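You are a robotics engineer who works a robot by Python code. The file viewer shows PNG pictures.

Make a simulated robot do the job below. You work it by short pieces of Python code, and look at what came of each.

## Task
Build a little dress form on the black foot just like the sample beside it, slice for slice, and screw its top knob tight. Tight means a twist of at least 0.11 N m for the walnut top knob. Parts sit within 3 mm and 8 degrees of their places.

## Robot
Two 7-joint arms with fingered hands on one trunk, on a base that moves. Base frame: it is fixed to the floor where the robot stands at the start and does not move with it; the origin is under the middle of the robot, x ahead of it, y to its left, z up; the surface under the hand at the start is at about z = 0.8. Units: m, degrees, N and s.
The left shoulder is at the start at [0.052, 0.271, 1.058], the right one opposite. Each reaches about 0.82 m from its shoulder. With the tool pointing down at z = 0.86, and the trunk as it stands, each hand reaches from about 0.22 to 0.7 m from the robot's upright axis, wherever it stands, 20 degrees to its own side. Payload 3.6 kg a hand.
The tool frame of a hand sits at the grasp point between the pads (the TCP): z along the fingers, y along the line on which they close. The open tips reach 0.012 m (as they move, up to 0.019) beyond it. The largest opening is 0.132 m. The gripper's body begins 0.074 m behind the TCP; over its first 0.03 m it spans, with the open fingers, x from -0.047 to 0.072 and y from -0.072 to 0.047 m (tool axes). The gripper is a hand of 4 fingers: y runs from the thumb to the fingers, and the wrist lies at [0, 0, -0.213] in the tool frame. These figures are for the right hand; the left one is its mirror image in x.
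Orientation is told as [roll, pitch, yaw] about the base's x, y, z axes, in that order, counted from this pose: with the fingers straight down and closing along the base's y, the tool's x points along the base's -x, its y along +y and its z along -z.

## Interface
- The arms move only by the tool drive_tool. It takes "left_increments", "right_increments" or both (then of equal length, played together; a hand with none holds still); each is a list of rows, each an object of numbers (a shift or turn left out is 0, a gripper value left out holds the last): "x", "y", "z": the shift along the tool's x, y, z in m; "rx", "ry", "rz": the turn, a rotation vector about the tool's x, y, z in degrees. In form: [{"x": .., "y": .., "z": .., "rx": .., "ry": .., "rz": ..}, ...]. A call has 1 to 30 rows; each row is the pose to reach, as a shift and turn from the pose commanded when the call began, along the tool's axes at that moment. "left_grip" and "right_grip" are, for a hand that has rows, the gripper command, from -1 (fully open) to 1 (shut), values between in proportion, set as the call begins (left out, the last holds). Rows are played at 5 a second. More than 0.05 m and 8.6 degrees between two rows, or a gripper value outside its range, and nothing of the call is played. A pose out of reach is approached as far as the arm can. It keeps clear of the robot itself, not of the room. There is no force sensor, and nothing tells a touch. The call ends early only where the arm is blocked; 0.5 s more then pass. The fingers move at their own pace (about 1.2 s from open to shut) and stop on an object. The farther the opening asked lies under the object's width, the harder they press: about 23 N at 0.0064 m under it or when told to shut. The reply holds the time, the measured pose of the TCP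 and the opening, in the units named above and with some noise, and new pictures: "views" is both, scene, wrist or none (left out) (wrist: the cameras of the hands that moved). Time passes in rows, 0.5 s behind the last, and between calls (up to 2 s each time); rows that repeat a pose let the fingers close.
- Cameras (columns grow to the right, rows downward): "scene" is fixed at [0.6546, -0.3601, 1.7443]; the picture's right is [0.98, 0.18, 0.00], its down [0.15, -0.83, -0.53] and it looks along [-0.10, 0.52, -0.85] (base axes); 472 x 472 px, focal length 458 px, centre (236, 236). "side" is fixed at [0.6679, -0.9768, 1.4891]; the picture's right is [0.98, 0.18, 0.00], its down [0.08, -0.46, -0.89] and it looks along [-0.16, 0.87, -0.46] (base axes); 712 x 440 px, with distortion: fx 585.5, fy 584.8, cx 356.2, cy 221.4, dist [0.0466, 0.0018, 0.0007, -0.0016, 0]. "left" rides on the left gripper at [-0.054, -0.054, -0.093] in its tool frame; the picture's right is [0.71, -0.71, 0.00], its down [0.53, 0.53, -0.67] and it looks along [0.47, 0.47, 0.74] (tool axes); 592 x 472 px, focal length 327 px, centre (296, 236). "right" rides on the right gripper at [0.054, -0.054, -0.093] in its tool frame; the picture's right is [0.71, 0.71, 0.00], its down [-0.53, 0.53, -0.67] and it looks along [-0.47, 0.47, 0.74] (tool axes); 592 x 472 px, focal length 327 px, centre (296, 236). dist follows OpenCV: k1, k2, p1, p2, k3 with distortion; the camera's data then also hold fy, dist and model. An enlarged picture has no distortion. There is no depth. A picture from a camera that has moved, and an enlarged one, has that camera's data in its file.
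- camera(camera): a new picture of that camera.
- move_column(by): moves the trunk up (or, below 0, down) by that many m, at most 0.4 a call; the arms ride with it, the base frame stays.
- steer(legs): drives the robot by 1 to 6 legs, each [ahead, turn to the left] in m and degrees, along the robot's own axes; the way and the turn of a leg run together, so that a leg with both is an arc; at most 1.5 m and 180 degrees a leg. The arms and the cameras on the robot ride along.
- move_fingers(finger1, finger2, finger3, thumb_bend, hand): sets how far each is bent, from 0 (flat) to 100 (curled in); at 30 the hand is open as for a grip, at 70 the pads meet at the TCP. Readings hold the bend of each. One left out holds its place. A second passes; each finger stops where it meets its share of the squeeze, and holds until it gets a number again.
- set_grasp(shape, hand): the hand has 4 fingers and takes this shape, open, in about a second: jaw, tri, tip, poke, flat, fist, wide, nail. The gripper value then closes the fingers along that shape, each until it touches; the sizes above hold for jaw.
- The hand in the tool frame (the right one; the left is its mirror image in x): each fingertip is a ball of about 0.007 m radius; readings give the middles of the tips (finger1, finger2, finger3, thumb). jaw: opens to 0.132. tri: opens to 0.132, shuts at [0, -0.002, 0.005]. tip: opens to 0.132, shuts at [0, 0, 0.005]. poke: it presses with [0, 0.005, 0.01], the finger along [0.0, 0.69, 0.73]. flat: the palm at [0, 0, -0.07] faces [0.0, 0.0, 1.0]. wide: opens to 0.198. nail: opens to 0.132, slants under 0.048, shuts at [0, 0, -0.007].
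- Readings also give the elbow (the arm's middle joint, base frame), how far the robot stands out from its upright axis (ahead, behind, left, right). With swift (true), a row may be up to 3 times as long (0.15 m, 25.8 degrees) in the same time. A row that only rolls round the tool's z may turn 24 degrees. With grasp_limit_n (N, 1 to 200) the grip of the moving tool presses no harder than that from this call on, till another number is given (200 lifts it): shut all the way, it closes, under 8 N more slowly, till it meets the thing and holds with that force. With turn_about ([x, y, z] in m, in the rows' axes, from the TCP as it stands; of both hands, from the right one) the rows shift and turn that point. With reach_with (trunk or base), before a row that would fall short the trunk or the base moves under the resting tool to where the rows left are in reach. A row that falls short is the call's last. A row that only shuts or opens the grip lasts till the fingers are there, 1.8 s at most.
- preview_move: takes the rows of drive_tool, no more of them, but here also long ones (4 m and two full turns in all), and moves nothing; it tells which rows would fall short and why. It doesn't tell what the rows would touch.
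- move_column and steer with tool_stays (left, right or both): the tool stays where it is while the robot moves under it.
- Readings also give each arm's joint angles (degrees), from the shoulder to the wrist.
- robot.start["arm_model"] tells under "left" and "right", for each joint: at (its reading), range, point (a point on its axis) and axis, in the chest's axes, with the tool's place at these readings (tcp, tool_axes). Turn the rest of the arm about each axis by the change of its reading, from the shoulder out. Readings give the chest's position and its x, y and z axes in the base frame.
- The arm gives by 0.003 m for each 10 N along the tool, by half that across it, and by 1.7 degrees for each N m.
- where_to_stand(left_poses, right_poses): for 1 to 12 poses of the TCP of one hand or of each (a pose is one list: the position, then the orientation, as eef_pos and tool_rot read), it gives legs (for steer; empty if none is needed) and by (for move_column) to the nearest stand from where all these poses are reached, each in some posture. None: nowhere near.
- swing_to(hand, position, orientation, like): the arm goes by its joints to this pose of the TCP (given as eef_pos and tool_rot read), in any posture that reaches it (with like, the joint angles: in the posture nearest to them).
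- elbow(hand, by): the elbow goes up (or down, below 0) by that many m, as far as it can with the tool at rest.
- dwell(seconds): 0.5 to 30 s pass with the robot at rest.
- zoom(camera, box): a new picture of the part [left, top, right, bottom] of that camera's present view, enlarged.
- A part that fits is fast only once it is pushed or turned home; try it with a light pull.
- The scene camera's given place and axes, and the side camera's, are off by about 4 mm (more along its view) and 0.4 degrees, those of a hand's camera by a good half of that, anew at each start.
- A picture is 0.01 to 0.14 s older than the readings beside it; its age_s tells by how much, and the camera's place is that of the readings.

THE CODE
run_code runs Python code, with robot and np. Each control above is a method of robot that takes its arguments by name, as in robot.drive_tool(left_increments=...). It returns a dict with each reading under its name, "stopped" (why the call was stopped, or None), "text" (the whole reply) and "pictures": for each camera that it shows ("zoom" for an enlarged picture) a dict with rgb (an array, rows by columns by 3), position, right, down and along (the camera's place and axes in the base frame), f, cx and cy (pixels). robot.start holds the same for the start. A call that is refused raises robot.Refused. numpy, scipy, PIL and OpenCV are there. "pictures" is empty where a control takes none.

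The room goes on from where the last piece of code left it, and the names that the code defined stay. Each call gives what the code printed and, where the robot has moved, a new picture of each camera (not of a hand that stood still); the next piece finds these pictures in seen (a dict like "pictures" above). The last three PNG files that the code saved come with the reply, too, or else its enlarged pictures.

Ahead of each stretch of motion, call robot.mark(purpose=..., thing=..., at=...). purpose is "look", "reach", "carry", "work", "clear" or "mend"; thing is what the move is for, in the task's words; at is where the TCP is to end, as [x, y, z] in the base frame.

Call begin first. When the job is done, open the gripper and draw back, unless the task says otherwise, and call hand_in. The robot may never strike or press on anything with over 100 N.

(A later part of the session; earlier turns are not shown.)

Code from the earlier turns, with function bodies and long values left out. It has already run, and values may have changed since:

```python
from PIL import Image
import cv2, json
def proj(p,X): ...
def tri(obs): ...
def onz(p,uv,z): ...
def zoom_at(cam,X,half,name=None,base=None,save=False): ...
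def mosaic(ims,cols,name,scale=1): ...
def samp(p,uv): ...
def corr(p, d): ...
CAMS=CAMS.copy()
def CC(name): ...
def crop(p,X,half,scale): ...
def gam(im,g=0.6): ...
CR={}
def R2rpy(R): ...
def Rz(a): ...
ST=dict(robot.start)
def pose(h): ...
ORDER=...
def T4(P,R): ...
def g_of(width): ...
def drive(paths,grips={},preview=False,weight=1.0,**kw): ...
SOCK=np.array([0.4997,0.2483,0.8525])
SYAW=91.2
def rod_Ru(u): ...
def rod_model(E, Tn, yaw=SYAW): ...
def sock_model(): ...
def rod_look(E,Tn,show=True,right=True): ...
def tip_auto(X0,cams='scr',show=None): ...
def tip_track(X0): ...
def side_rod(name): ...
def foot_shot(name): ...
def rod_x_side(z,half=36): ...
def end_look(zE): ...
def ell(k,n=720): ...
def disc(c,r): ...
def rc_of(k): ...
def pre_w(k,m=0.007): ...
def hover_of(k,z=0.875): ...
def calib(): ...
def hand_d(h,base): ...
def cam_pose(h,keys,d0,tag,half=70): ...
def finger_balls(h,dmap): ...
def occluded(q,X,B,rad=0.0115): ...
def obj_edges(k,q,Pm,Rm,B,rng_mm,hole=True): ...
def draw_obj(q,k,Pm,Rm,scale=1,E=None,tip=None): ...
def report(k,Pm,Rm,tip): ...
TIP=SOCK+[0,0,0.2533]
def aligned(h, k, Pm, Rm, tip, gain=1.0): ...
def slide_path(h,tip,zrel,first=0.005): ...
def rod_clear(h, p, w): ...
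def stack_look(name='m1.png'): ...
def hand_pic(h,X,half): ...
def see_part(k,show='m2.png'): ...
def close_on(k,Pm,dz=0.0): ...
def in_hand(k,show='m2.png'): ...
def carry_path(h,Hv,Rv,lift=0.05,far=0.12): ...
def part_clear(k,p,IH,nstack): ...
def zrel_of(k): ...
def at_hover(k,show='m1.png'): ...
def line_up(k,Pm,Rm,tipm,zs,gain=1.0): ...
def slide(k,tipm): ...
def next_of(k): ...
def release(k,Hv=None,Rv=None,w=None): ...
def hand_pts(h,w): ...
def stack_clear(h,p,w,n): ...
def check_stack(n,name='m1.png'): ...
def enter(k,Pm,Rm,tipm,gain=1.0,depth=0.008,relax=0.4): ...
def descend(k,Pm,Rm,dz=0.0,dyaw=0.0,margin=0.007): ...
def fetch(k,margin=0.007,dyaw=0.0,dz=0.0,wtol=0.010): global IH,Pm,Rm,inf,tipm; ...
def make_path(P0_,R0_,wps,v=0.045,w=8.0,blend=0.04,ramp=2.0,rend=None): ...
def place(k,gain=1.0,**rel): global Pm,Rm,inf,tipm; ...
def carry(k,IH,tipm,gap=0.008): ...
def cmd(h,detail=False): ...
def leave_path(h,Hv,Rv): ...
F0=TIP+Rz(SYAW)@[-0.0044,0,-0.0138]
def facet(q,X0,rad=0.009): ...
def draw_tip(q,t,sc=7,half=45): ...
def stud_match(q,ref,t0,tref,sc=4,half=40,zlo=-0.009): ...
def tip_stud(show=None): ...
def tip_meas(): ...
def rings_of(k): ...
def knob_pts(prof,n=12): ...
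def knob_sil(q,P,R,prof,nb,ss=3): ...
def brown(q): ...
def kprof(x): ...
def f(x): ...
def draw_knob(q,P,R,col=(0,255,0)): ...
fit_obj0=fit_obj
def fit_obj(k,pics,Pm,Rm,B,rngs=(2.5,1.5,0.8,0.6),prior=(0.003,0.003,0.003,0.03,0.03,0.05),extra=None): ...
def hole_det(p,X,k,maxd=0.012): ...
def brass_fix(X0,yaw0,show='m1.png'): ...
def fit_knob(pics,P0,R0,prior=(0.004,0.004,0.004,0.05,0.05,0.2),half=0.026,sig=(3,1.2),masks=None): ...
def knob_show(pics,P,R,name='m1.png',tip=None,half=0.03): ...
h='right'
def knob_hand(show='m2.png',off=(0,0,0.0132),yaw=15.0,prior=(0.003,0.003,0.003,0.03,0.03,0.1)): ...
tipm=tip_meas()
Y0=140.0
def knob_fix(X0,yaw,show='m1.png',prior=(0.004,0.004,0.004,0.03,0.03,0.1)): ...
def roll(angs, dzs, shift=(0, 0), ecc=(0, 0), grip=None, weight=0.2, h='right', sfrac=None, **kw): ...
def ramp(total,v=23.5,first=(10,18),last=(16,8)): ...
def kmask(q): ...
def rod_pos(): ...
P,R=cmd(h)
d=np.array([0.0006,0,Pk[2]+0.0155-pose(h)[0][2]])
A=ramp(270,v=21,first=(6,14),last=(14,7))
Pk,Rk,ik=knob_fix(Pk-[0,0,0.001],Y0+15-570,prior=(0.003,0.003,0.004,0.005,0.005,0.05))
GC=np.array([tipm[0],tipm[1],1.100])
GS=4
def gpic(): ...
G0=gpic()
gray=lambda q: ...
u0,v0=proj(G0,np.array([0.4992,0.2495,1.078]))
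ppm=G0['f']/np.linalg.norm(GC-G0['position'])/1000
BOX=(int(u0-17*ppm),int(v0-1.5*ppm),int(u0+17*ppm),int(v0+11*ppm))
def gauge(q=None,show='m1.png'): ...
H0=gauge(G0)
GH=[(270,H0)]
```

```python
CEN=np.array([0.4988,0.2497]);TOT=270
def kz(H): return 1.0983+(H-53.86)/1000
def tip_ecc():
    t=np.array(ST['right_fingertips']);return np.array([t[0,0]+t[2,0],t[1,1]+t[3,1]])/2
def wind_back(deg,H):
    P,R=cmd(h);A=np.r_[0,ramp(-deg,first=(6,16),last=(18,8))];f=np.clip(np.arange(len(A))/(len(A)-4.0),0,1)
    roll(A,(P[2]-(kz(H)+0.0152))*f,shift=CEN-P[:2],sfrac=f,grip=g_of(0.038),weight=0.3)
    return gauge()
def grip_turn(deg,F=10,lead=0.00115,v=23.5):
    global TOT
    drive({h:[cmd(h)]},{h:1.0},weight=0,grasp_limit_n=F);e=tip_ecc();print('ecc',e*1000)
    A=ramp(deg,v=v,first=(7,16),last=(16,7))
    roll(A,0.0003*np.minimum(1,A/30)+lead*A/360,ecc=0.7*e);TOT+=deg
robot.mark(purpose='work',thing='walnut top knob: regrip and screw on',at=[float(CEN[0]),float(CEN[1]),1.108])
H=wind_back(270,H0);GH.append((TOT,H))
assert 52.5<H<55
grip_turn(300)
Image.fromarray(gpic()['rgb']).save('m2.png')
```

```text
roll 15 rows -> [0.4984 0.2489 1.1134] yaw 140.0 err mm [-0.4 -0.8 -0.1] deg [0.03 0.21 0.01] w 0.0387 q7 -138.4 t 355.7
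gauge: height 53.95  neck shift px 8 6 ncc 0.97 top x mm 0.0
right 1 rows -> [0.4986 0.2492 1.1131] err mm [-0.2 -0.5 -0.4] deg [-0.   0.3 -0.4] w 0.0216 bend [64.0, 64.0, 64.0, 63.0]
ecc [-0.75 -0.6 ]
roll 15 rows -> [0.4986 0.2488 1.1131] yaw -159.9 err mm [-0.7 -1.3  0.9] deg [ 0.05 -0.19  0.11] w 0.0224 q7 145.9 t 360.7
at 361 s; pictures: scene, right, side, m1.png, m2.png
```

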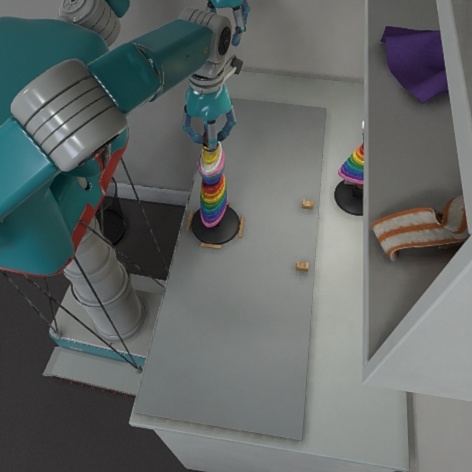

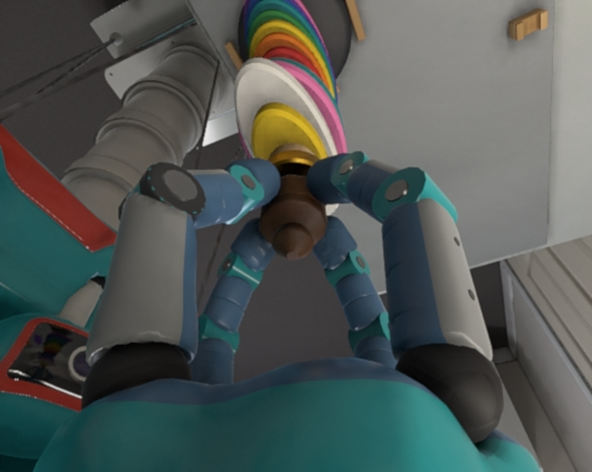

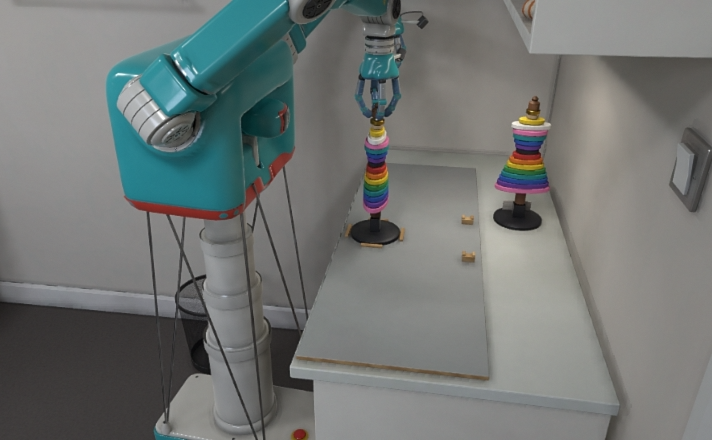

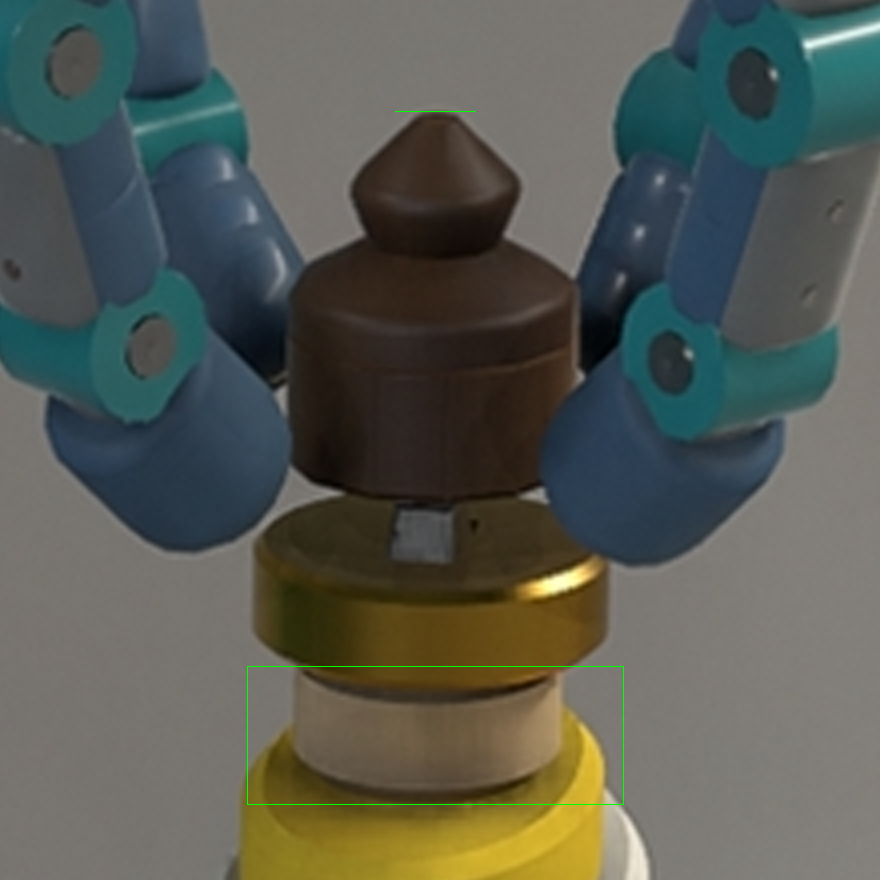

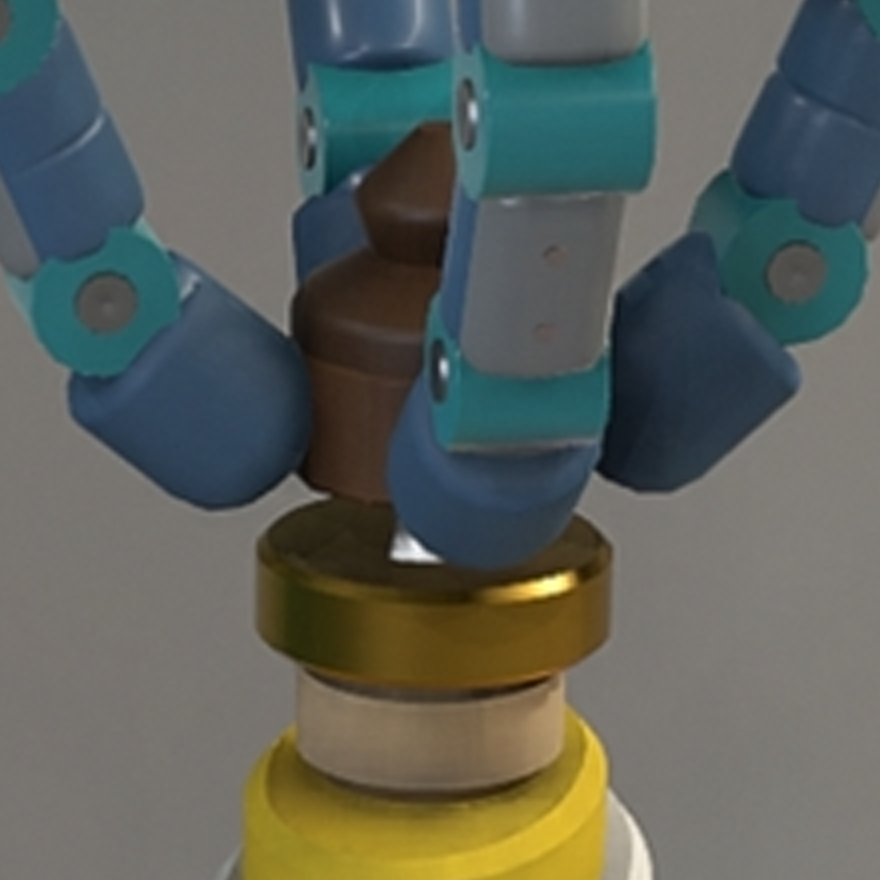

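```python
for it in range(3):
    H=wind_back(300,H-1.0);GH.append((TOT,H))
    step=GH[-2][1]-GH[-1][1]
    if not(0.6<step<1.5) or H-1.1<49.8: break
    grip_turn(300)
print(GH,TOT,ST['right_tool_rot'],ST['right_grip_width'])
Image.fromarray(gpic()['rgb']).save('m2.png')
```

```text
roll 16 rows -> [0.4977 0.2481 1.1129] yaw 140.0 err mm [-1.1 -1.6  0.3] deg [-0.03  0.13  0.01] w 0.0373 q7 -138.6 t 365.1
gauge: height 53.01  neck shift px 8 6 ncc 0.96 top x mm 0.2
right 1 rows -> [0.4979 0.2482 1.1124] err mm [-0.9 -1.5 -0.2] deg [-0.1  0.2 -0.1] w 0.0209 bend [64.0, 64.0, 64.0, 63.0]
ecc [-0.15 -0.2 ]
roll 15 rows -> [0.4977 0.2494 1.111 ] yaw -160.3 err mm [-1.3 -0.4 -0.3] deg [-0.06  0.09 -0.29] w 0.0213 q7 146.7 t 369.8
roll 16 rows -> [0.4992 0.2489 1.111 ] yaw 140.1 err mm [ 0.4 -0.8 -0.6] deg [0.04 0.07 0.11] w 0.0377 q7 -138.5 t 374.2
gauge: height 52.06  neck shift px 7 5 ncc 0.96 top x mm 0.0
right 1 rows -> [0.4992 0.2491 1.1107] err mm [ 0.4 -0.6 -0.9] deg [ 0.   0.2 -0.2] w 0.0199 bend [65.0, 64.0, 64.0, 64.0]
ecc [-0.35 -0.2 ]
roll 15 rows -> [0.4992 0.2499 1.1115] yaw -160.2 err mm [ 0.2 -0.   1.1] deg [ 0.1   0.25 -0.19] w 0.0203 q7 146.9 t 379.0
roll 16 rows -> [0.4982 0.25   1.1114] yaw 140.2 err mm [-0.6  0.3  0.7] deg [0.03 0.21 0.21] w 0.0376 q7 -138.3 t 383.5
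gauge: height 51.21  neck shift px 8 5 ncc 0.96 top x mm 0.1
right 1 rows -> [0.4981 0.2487 1.1114] err mm [-0.7 -1.   0.7] deg [0.  0.2 0. ] w 0.0214 bend [63.0, 63.0, 64.0, 63.0]
ecc [ 0.45 -0.1 ]
roll 15 rows -> [0.4984 0.2482 1.1099] yaw -159.7 err mm [-0.4 -1.2  0.5] deg [0.   0.22 0.31] w 0.0213 q7 147.4 t 388.0
[(270, np.float64(53.85914901232692)), (270, np.float64(53.953589544111374)), (570, np.float64(53.00918422626684)), (870, np.float64(52.06477890842231)), (1170, np.float64(51.214814122362235))] 1470 [-0.1, -0.2, -159.7] 0.0213
at 388 s; pictures: scene, right, side, m1.png, m2.png
```

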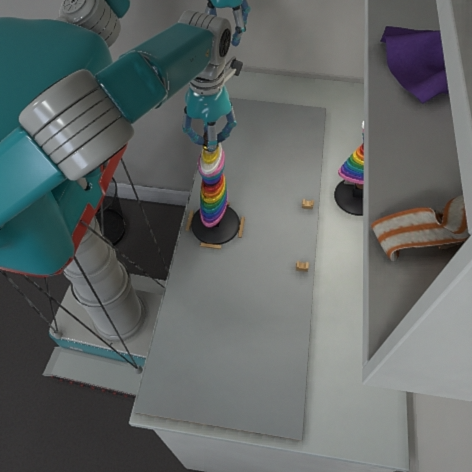

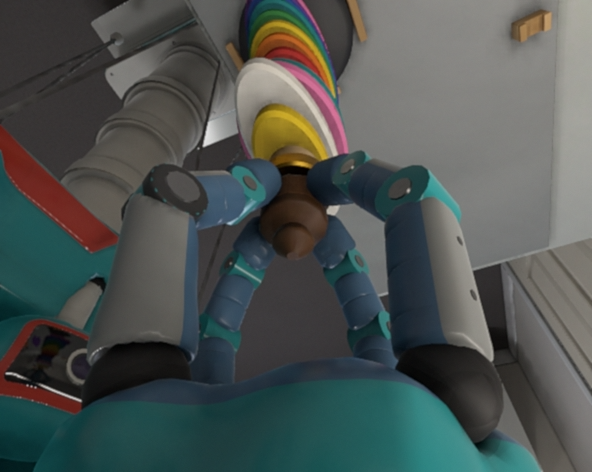

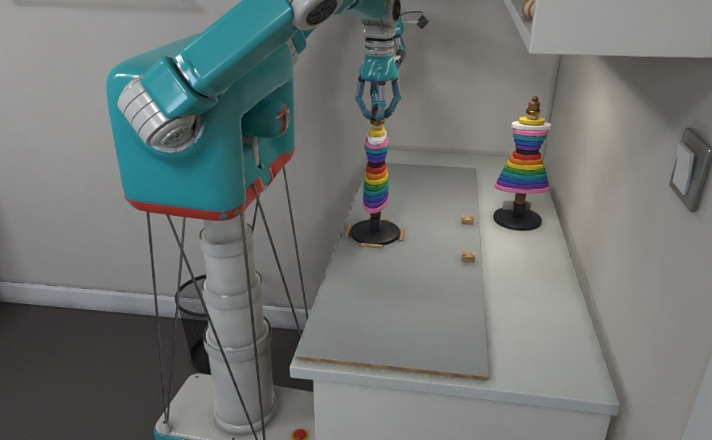

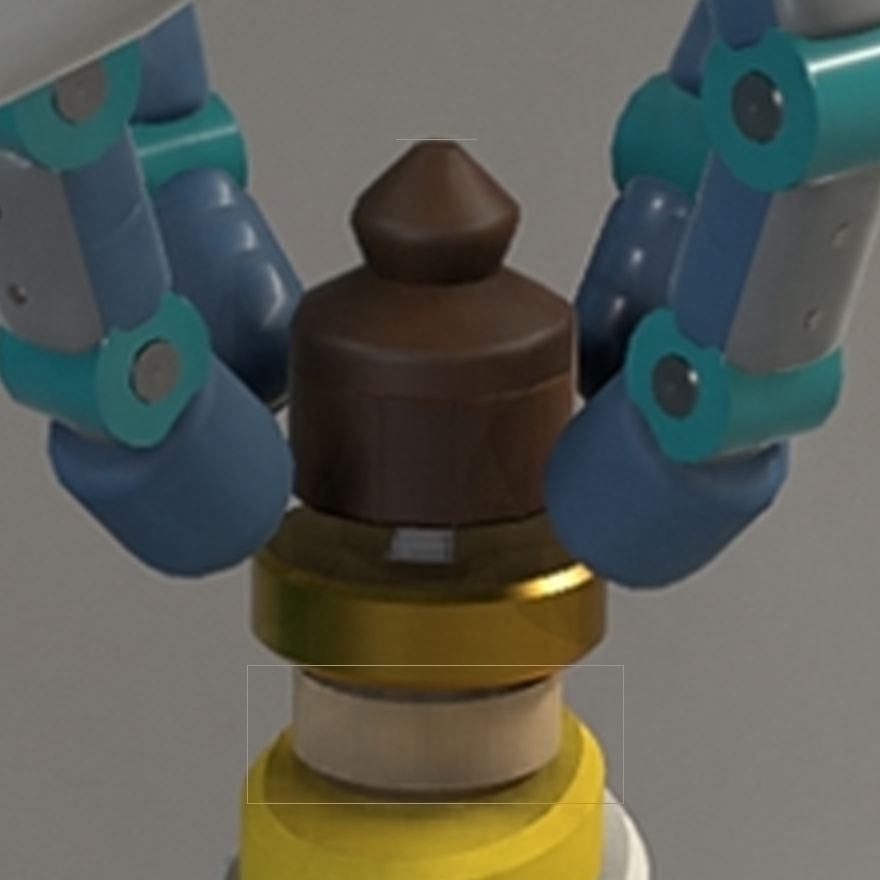

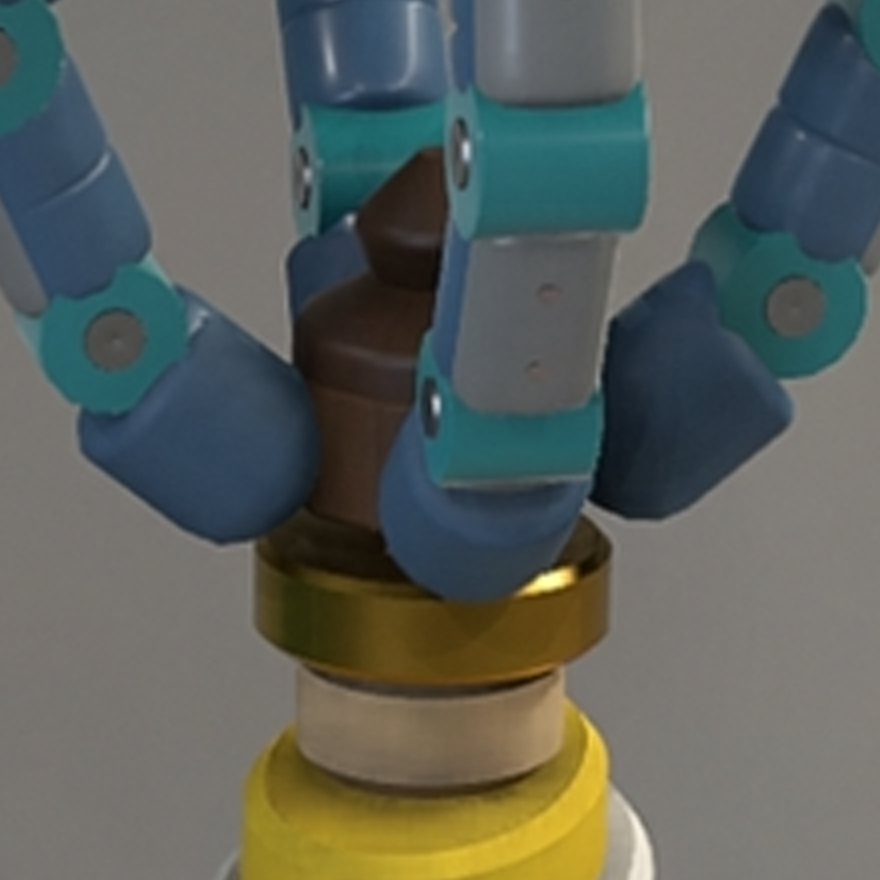

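```python
def stack_yaw(show=None):
    X=SOCK+[0,0,0.04+0.012*14-0.0015];X[:2]=0.4995,0.2492
    zoom_at('side',X,36,'s_w');zoom_at('scene',X,39,'c_w');pics=[CC('s_w'),CC('c_w')];B=finger_balls('right',np.zeros(3));best=None
    for y0 in(SY[-1],SY[-1]-6,SY[-1]-14):
        r=fit_obj0('white',pics,X,Rz(y0),B,rngs=(2.0,1.2,0.7),prior=(0.002,0.002,0.001,0.005,0.005,0.1));s=r[2]['inl']*sum(r[2]['n'])
        if best is None or s>best[0]*1.03: best=(s,r)
    Pw,Rw,i=best[1];y=np.degrees(np.arctan2(Rw[1,0],Rw[0,0]));SY.append(y);print('form heading %.1f'%y,((Pw-X)*1000).round(1),i['n'],i['inl'])
    if show: mosaic([draw_obj(crop(q,Pw,180,1.6),'white',Pw,Rw) for q in pics],2,show)
    return y
SY=[SYAW]
H=wind_back(300,H-0.92);GH.append((TOT,H));y=stack_yaw('m3.png')
assert 0.6<GH[-2][1]-H<1.3 and abs(y-SYAW)<5
grip_turn(300,F=5,lead=0.0011);stack_yaw()
Image.fromarray(gpic()['rgb']).save('m2.png')
```

```text
roll 16 rows -> [0.499  0.25   1.1097] yaw 140.2 err mm [ 0.2  0.3 -0.2] deg [ 0.14 -0.28  0.21] w 0.038 q7 -138.3 t 392.6
gauge: height 50.55  neck shift px 9 5 ncc 0.95 top x mm 0.2
form heading 89.8 [-0.1 -0.6 -0.2] [92, 72] 0.88
right 1 rows -> [0.4992 0.2498 1.1094] err mm [ 0.4  0.1 -0.5] deg [ 0.  -0.4  0. ] w 0.022 bend [63.0, 63.0, 64.0, 64.0]
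ecc [0.15 0.55]
roll 15 rows -> [0.4988 0.2496 1.1074] yaw -159.9 err mm [ 0.4 -0.1 -1.3] deg [0.   0.22 0.11] w 0.0208 q7 148.2 t 397.3
form heading 87.1 [ 0.1 -0.9  0.2] [93, 98] 0.86
at 397 s; pictures: scene, side, m1.png, m3.png, m2.png
```

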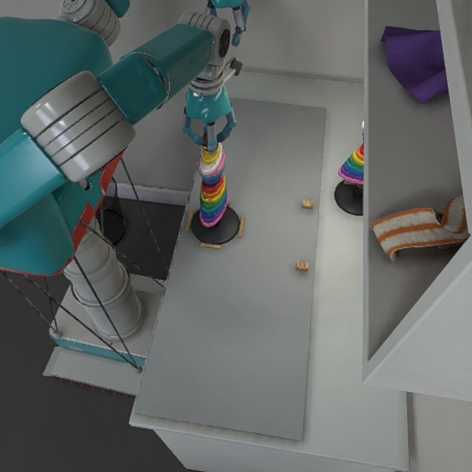

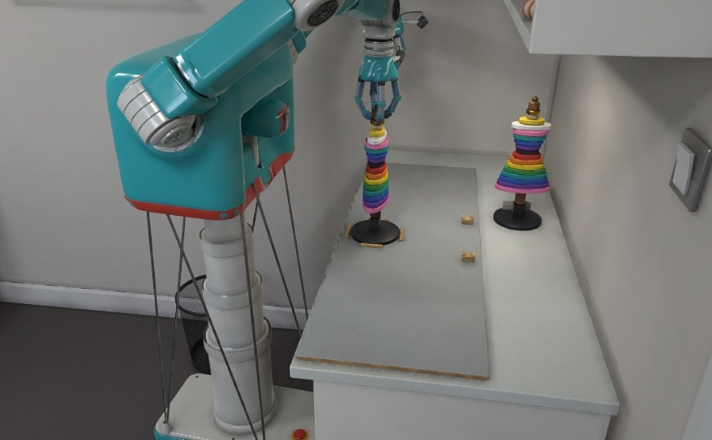

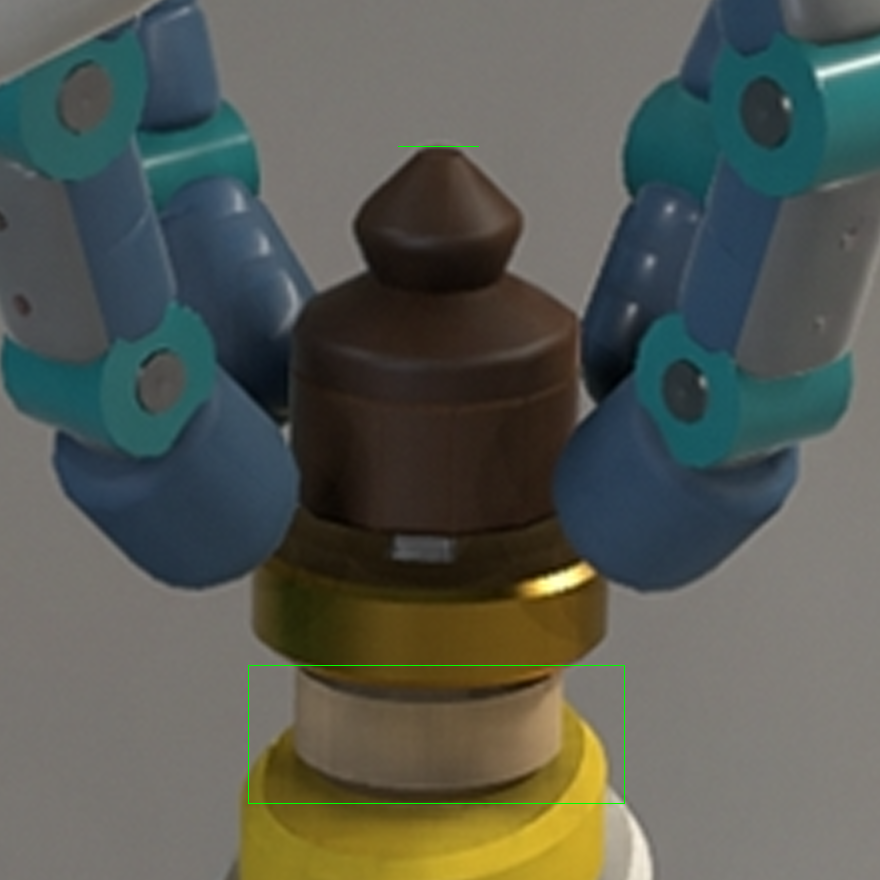

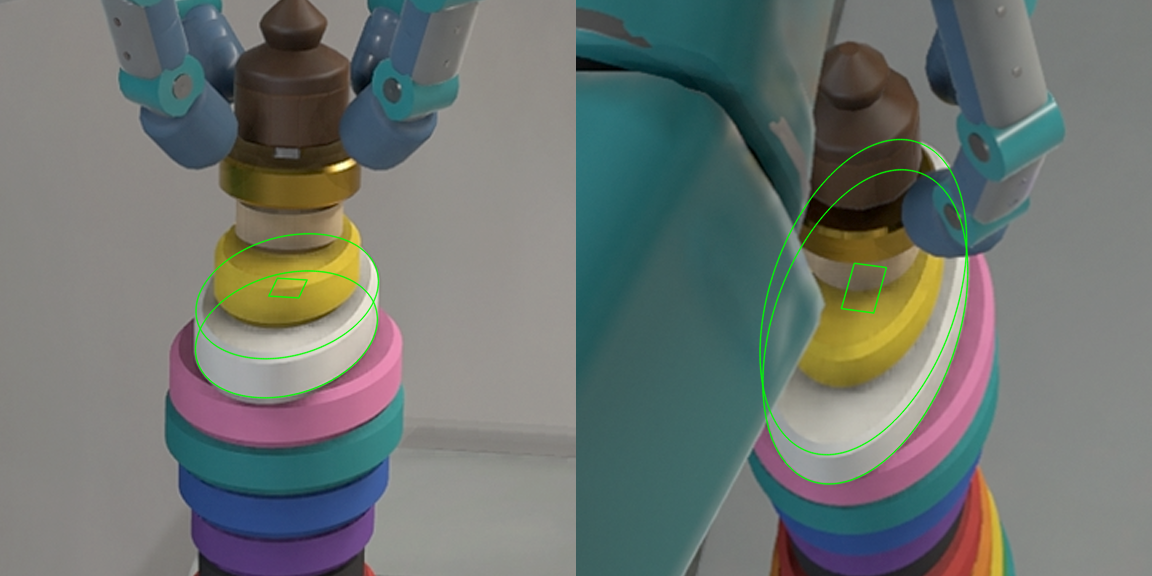

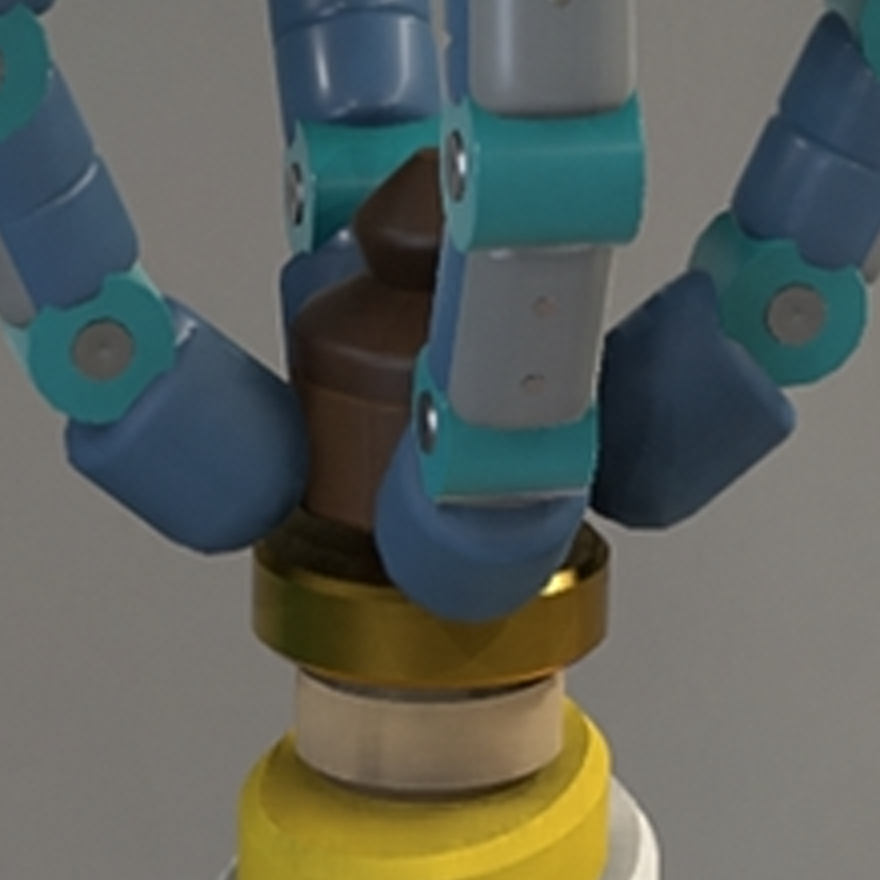

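```python
SM=np.array([0.84,0.40,1.09]);qs=corr(zoom_at('side',SM,30),CAMS[1]);qsc=corr(zoom_at('scene',SM,39),CAMS[0])
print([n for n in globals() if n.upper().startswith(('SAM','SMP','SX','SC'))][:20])
c1=crop(qs,SM,110,4);g=gpic()
mosaic([gam(c1['rgb']),gam(g['rgb'])],2,'m1.png');Image.fromarray(qsc['rgb']).save('m2.png');CR['sS']=qs;CR['cS']=qsc
```

```text
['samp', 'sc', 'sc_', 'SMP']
at 397 s; pictures: m1.png, m2.png
```

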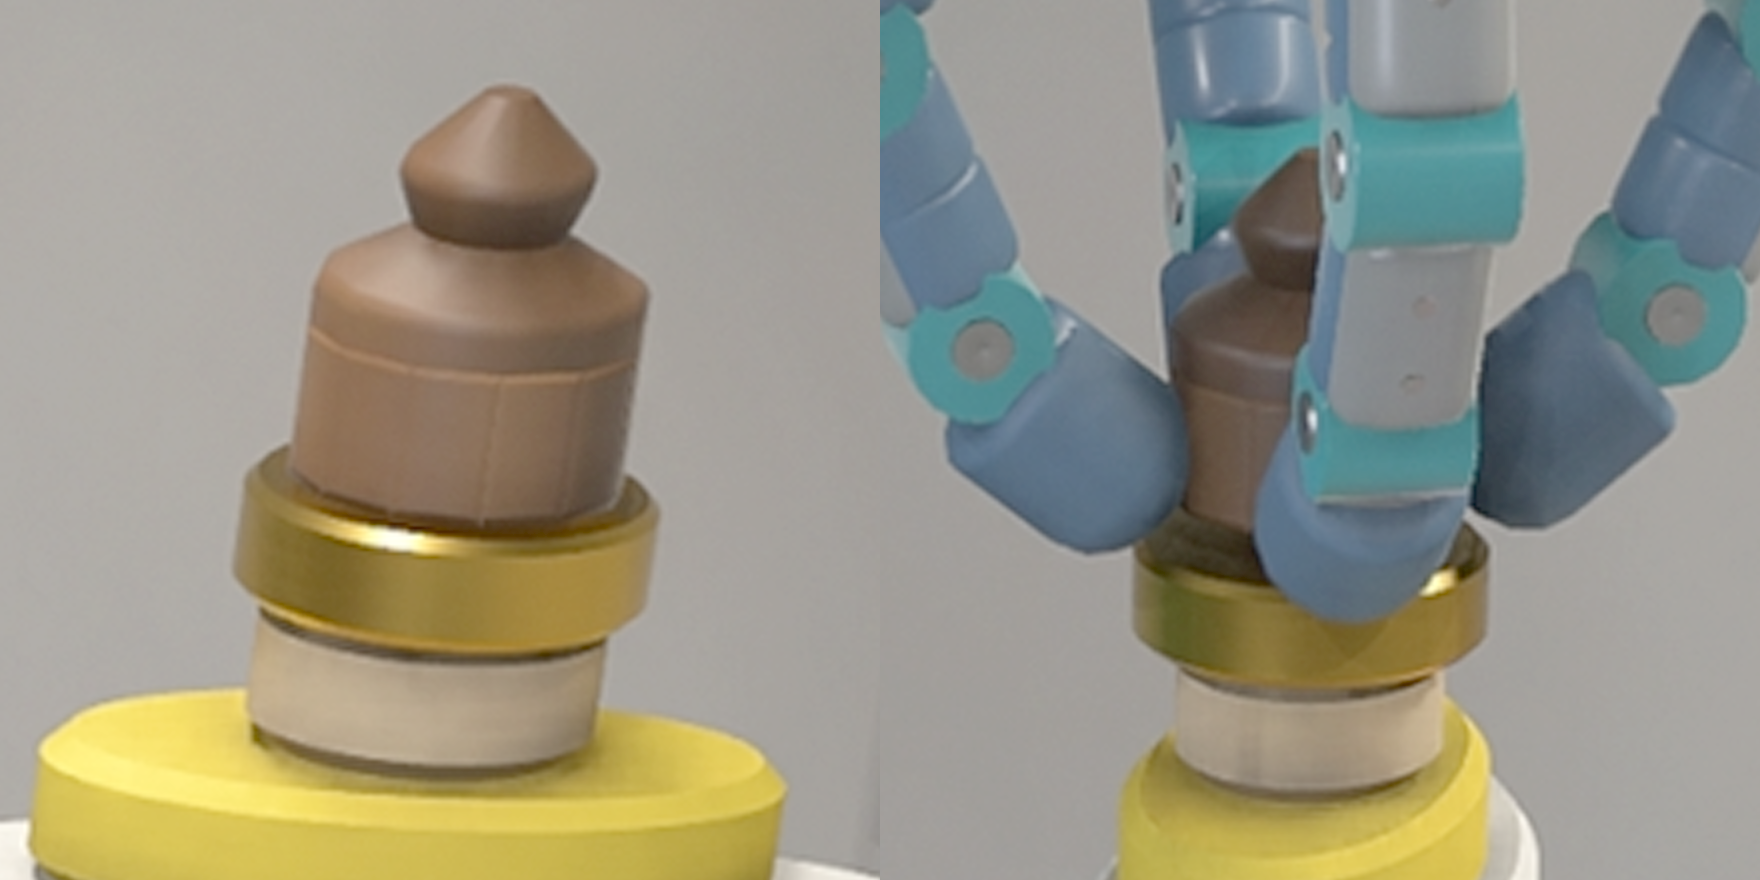

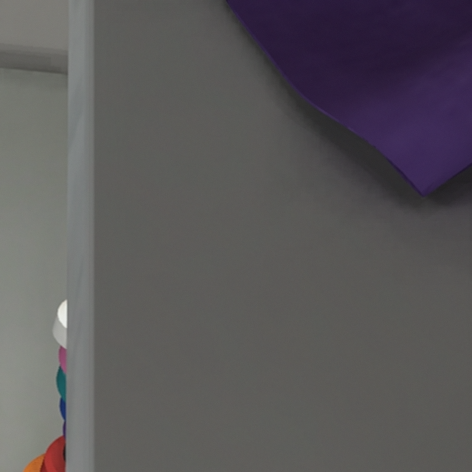

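```python
FM=np.array([SOCK[0],SOCK[1],0.825]);FS=np.array([0.84,0.40,0.82])
qa=corr(zoom_at('side',FM,40),CAMS[1]);qb=corr(zoom_at('side',FS,40),CAMS[1]);qa2=corr(zoom_at('scene',FM,40),CAMS[0]);qb2=corr(zoom_at('scene',FS,40),CAMS[0])
CR['sFM'],CR['sFS'],CR['cFM'],CR['cFS']=qa,qb,qa2,qb2
ca,cb=crop(qa,FM,170,2.6),crop(qb,FS,170,2.6)
mosaic([gam(ca['rgb']),gam(cb['rgb'])],2,'m1.png');mosaic([gam(crop(qa2,FM,200,2)['rgb']),gam(crop(qb2,FS,200,2)['rgb'])],2,'m2.png')
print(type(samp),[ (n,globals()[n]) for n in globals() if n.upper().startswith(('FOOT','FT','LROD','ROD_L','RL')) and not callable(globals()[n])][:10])
```

```text
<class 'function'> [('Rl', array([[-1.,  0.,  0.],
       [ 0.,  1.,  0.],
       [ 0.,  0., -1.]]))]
at 397 s; pictures: m1.png, m2.png
```

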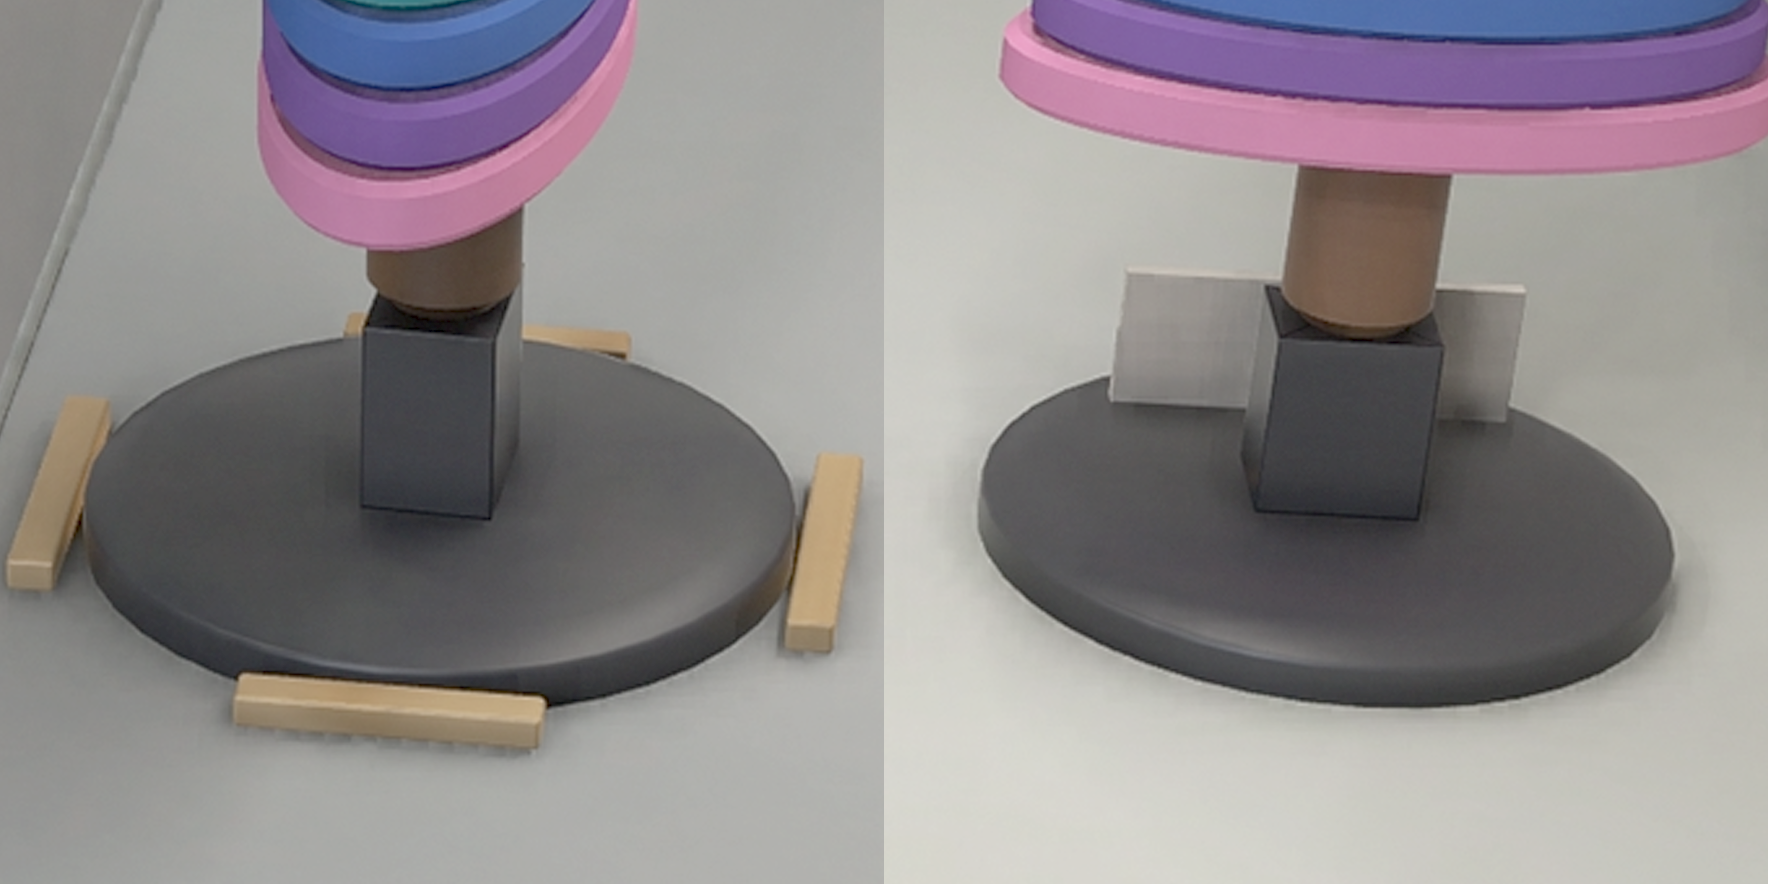

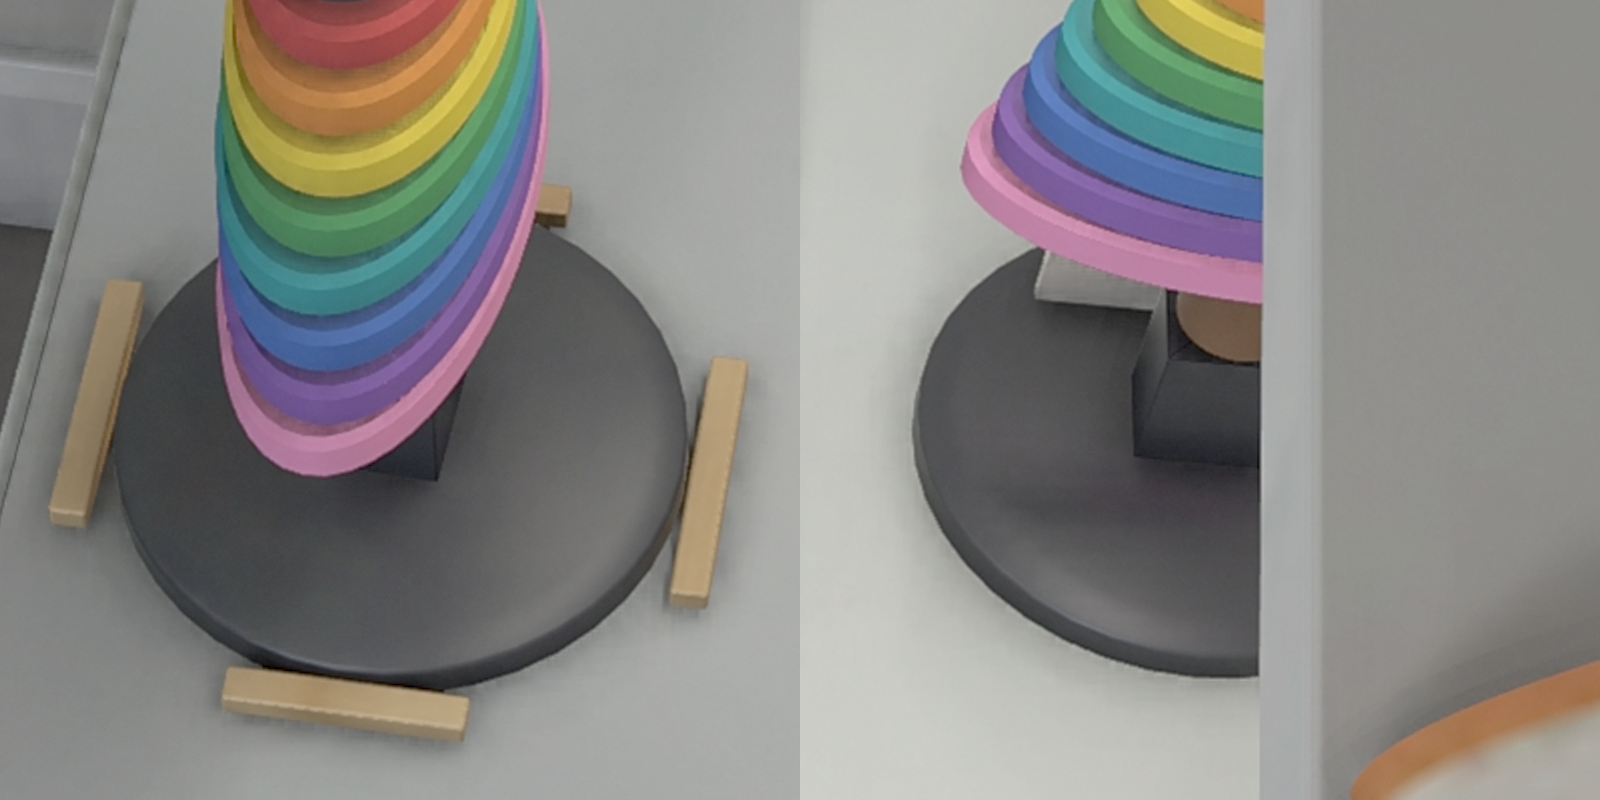

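```python
ca2,cb2=crop(qa2,FM,200,2),crop(qb2,FS,200,2)
def zat(q,uv,xy):
    zs=np.linspace(0.79,1.15,3601);p=proj(q,np.c_[np.tile(xy,(len(zs),1)),zs]);e=np.linalg.norm(p-np.array(uv),axis=1);return zs[e.argmin()],round(e.min(),1)
A,e=tri([(ca,(489.5,518.5)),(ca2,(437.5,480.5))]);print('mine post bottom',A,e,'top',zat(ca,(494.5,336.5),A[:2]),'heading',np.degrees(np.arctan2(*(A-onz(ca,(362.5,507.5),A[2]))[1::-1]))+90,np.linalg.norm(A-onz(ca,(362.5,507.5),A[2])))
B1,e1=tri([(cb,(372.5,510.5)),(cb2,(335.5,457.5))]);B2,e2=tri([(cb,(396.5,337.5)),(cb2,(368.5,358.5))]);print('sample post',B1,e1,B2,e2,zat(cb,(396.5,337.5),B1[:2]))
Br=onz(cb,(535.5,518.5),B1[2]);u=(Br-B1)/np.linalg.norm(Br-B1);wd=np.linalg.norm(A-onz(ca,(362.5,507.5),A[2]));SC=(B1+Br)/2+np.array([-u[1],u[0],0])*wd/2;print('sample axis',SC,np.linalg.norm(Br-B1))
ysm=np.degrees(np.arctan2(u[1],u[0]));z0=zat(cb,(396.5,337.5),B1[:2])[0]
none=np.array([[0,0,9.]]);MASKF=False
for j in('pink_L','green','red','blue_S','white','yellow_S','brass'):
    i=ORDER.index(j);out=[]
    for nm,xy,zz,yw in(('sample',SC[:2],z0,ysm),('mine',np.array([0.4996,0.2488]),SOCK[2],87.5)):
        X=np.r_[xy,zz+0.04+0.012*i+rings_of(j)[1]];q=corr(zoom_at('side',X,40),CAMS[1])
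        P_,R_,i_=fit_obj0(j,[q],X-[0,0,0.0005],Rz(yw),none,rngs=(1.8,1.0,0.6),prior=(0.001,0.00003,0.003,0.002,0.002,0.03))
        out.append((nm,((P_-X)*1000).round(1).tolist(),i_['inl'],round(np.degrees(np.arctan2(R_[1,0],R_[0,0])),1)))
    print(j,out)
Xs=np.r_[SC[:2],z0+0.241];P_,R_,i_=fit_knob([CR['sS']],Xs,Rz(0),prior=(0.002,0.00002,0.004,0.002,0.002,0.2));print('sample knob bottom over socket',(P_[2]-z0)*1000,(P_-Xs)*1000,i_['cost'])
knob_show([CR['sS']],P_,R_,'m1.png');MASKF=True
```

```text
mine post bottom [0.5101 0.2339 0.8192] [0.2, 0.2] top (np.float64(0.8532), np.float64(0.3)) heading 90.12929803777489 0.02146610112857615
sample post [0.8286 0.3893 0.8108] [0.0, 0.0] [0.8285 0.3902 0.8442] [0.2, 0.2] (np.float64(0.8446), np.float64(0.6))
sample axis [0.8418 0.4011 0.8108] 0.028077452259992548
pink_L [('sample', [0.0, 0.0, 0.2], 0.83, np.float64(3.6)), ('mine', [-0.1, 0.0, 0.7], 0.93, np.float64(88.6))]
green [('sample', [-0.0, 0.0, 0.1], 0.93, np.float64(3.3)), ('mine', [-0.2, -0.0, -0.7], 0.85, np.float64(87.2))]
red [('sample', [-0.1, 0.0, -0.3], 0.93, np.float64(3.9)), ('mine', [-0.2, -0.0, -1.3], 0.9, np.float64(86.9))]
blue_S [('sample', [-0.1, -0.0, -0.6], 0.83, np.float64(3.9)), ('mine', [-0.1, -0.0, -1.9], 0.8, np.float64(87.3))]
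white [('sample', [0.3, -0.0, -0.3], 0.94, np.float64(1.7)), ('mine', [-0.1, -0.0, -1.4], 0.84, np.float64(86.8))]
yellow_S [('sample', [-0.4, 0.0, 0.9], 0.9, np.float64(2.7)), ('mine', [-0.4, 0.0, -1.8], 0.89, np.float64(86.8))]
brass [('sample', [-0.2, -0.0, -0.7], 0.82, np.float64(4.2)), ('mine', [-0.3, -0.0, -2.5], 0.85, np.float64(87.6))]
sample knob bottom over socket 242.09699471011638 [-0.2465 -0.0001  1.097 ] 10.3
at 397 s; pictures: m1.png
```

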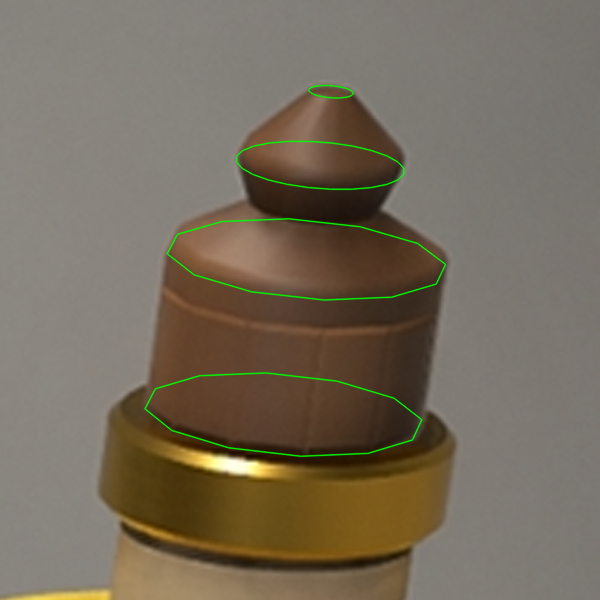

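```python
def twist(n=12):
    v=[];t=[]
    for i in range(n):
        r=robot.camera(camera='right')
        if 'right_tool_rot' not in r: print(r.keys());return
        v.append(r['right_tool_rot'][2]);t.append(r['time_s'])
    c=R2rpy(cmd('right')[1])[2];d=(np.array(v)-c+180)%360-180;print('lag deg',d.round(2),'mean %.2f'%d.mean(),t[0],t[-1]);return d.mean()
twist()
P,R=pose(h);q,Rh=hand_pic('right',P+R@[0,0,0.0],70);CR['hk0']=q;Image.fromarray(gam(q['rgb'])).save('m1.png')
```

```text
dict_keys(['stopped', 'text', 'taken', 'pictures'])
at 397 s; pictures: m1.png
```

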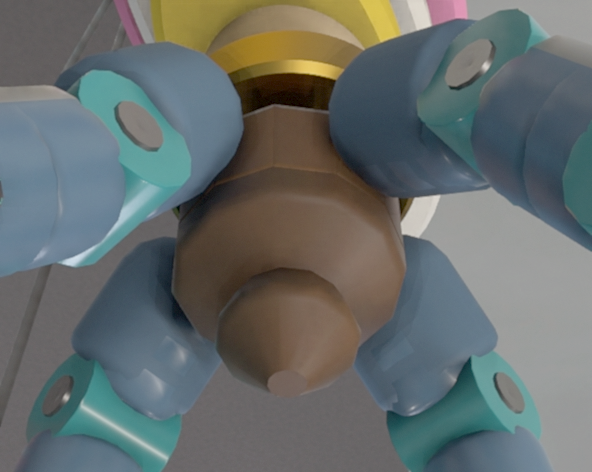

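```python
robot.mark(purpose='work',thing='walnut top knob: screw it tight',at=[float(CEN[0]),float(CEN[1]),1.110])
CEN=np.array([0.4990,0.2494])
H=wind_back(120,50.5);GH.append((TOT,H));stack_yaw()
def snap(tag):
    P,R=pose(h);q,Rh=hand_pic('right',P+R@[0,0,0.0],70);CR['hk'+tag]=q;CR['hf'+tag]=robot.camera(camera='right')['pictures']['right'];CR['g'+tag]=gpic();return gam(q['rgb'])
drive({h:[cmd(h)]},{h:1.0},weight=0,grasp_limit_n=16);e=tip_ecc();a=snap('1')
A=np.array([4,9,14,18.]);roll(A,0.0003*A/18,ecc=0.7*e);b=snap('2');stack_yaw();gauge(CR['g2'],None)
mosaic([a,b],2,'m1.png');mosaic([CR['g1']['rgb'],CR['g2']['rgb']],2,'m2.png')
```

```text
roll 9 rows -> [0.4988 0.2493 1.1107] yaw -39.6 err mm [-0.2 -0.1  0.6] deg [-0.09 -0.08  0.41] w 0.037 q7 37.0 t 400.4
gauge: height 50.36  neck shift px 11 4 ncc 0.94 top x mm 0.2
form heading 87.2 [ 0.1 -1.   0.2] [93, 90] 0.85
right 1 rows -> [0.4987 0.2491 1.1107] err mm [-0.3 -0.3  0.6] deg [ 0.1 -0.1  0.1] w 0.019 bend [64.0, 64.0, 64.0, 64.0]
roll 4 rows -> [0.4996 0.2504 1.1093] yaw -57.7 err mm [ 0.6  0.9 -0.5] deg [0.09 0.18 0.31] w 0.0184 q7 54.2 t 402.7
form heading 77.5 [0.3 1.6 0.6] [99, 92] 0.86
gauge: height 49.99  neck shift px 22 -13 ncc 0.88 top x mm 0.5
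at 403 s; pictures: scene, right, side, m1.png, m2.png
```

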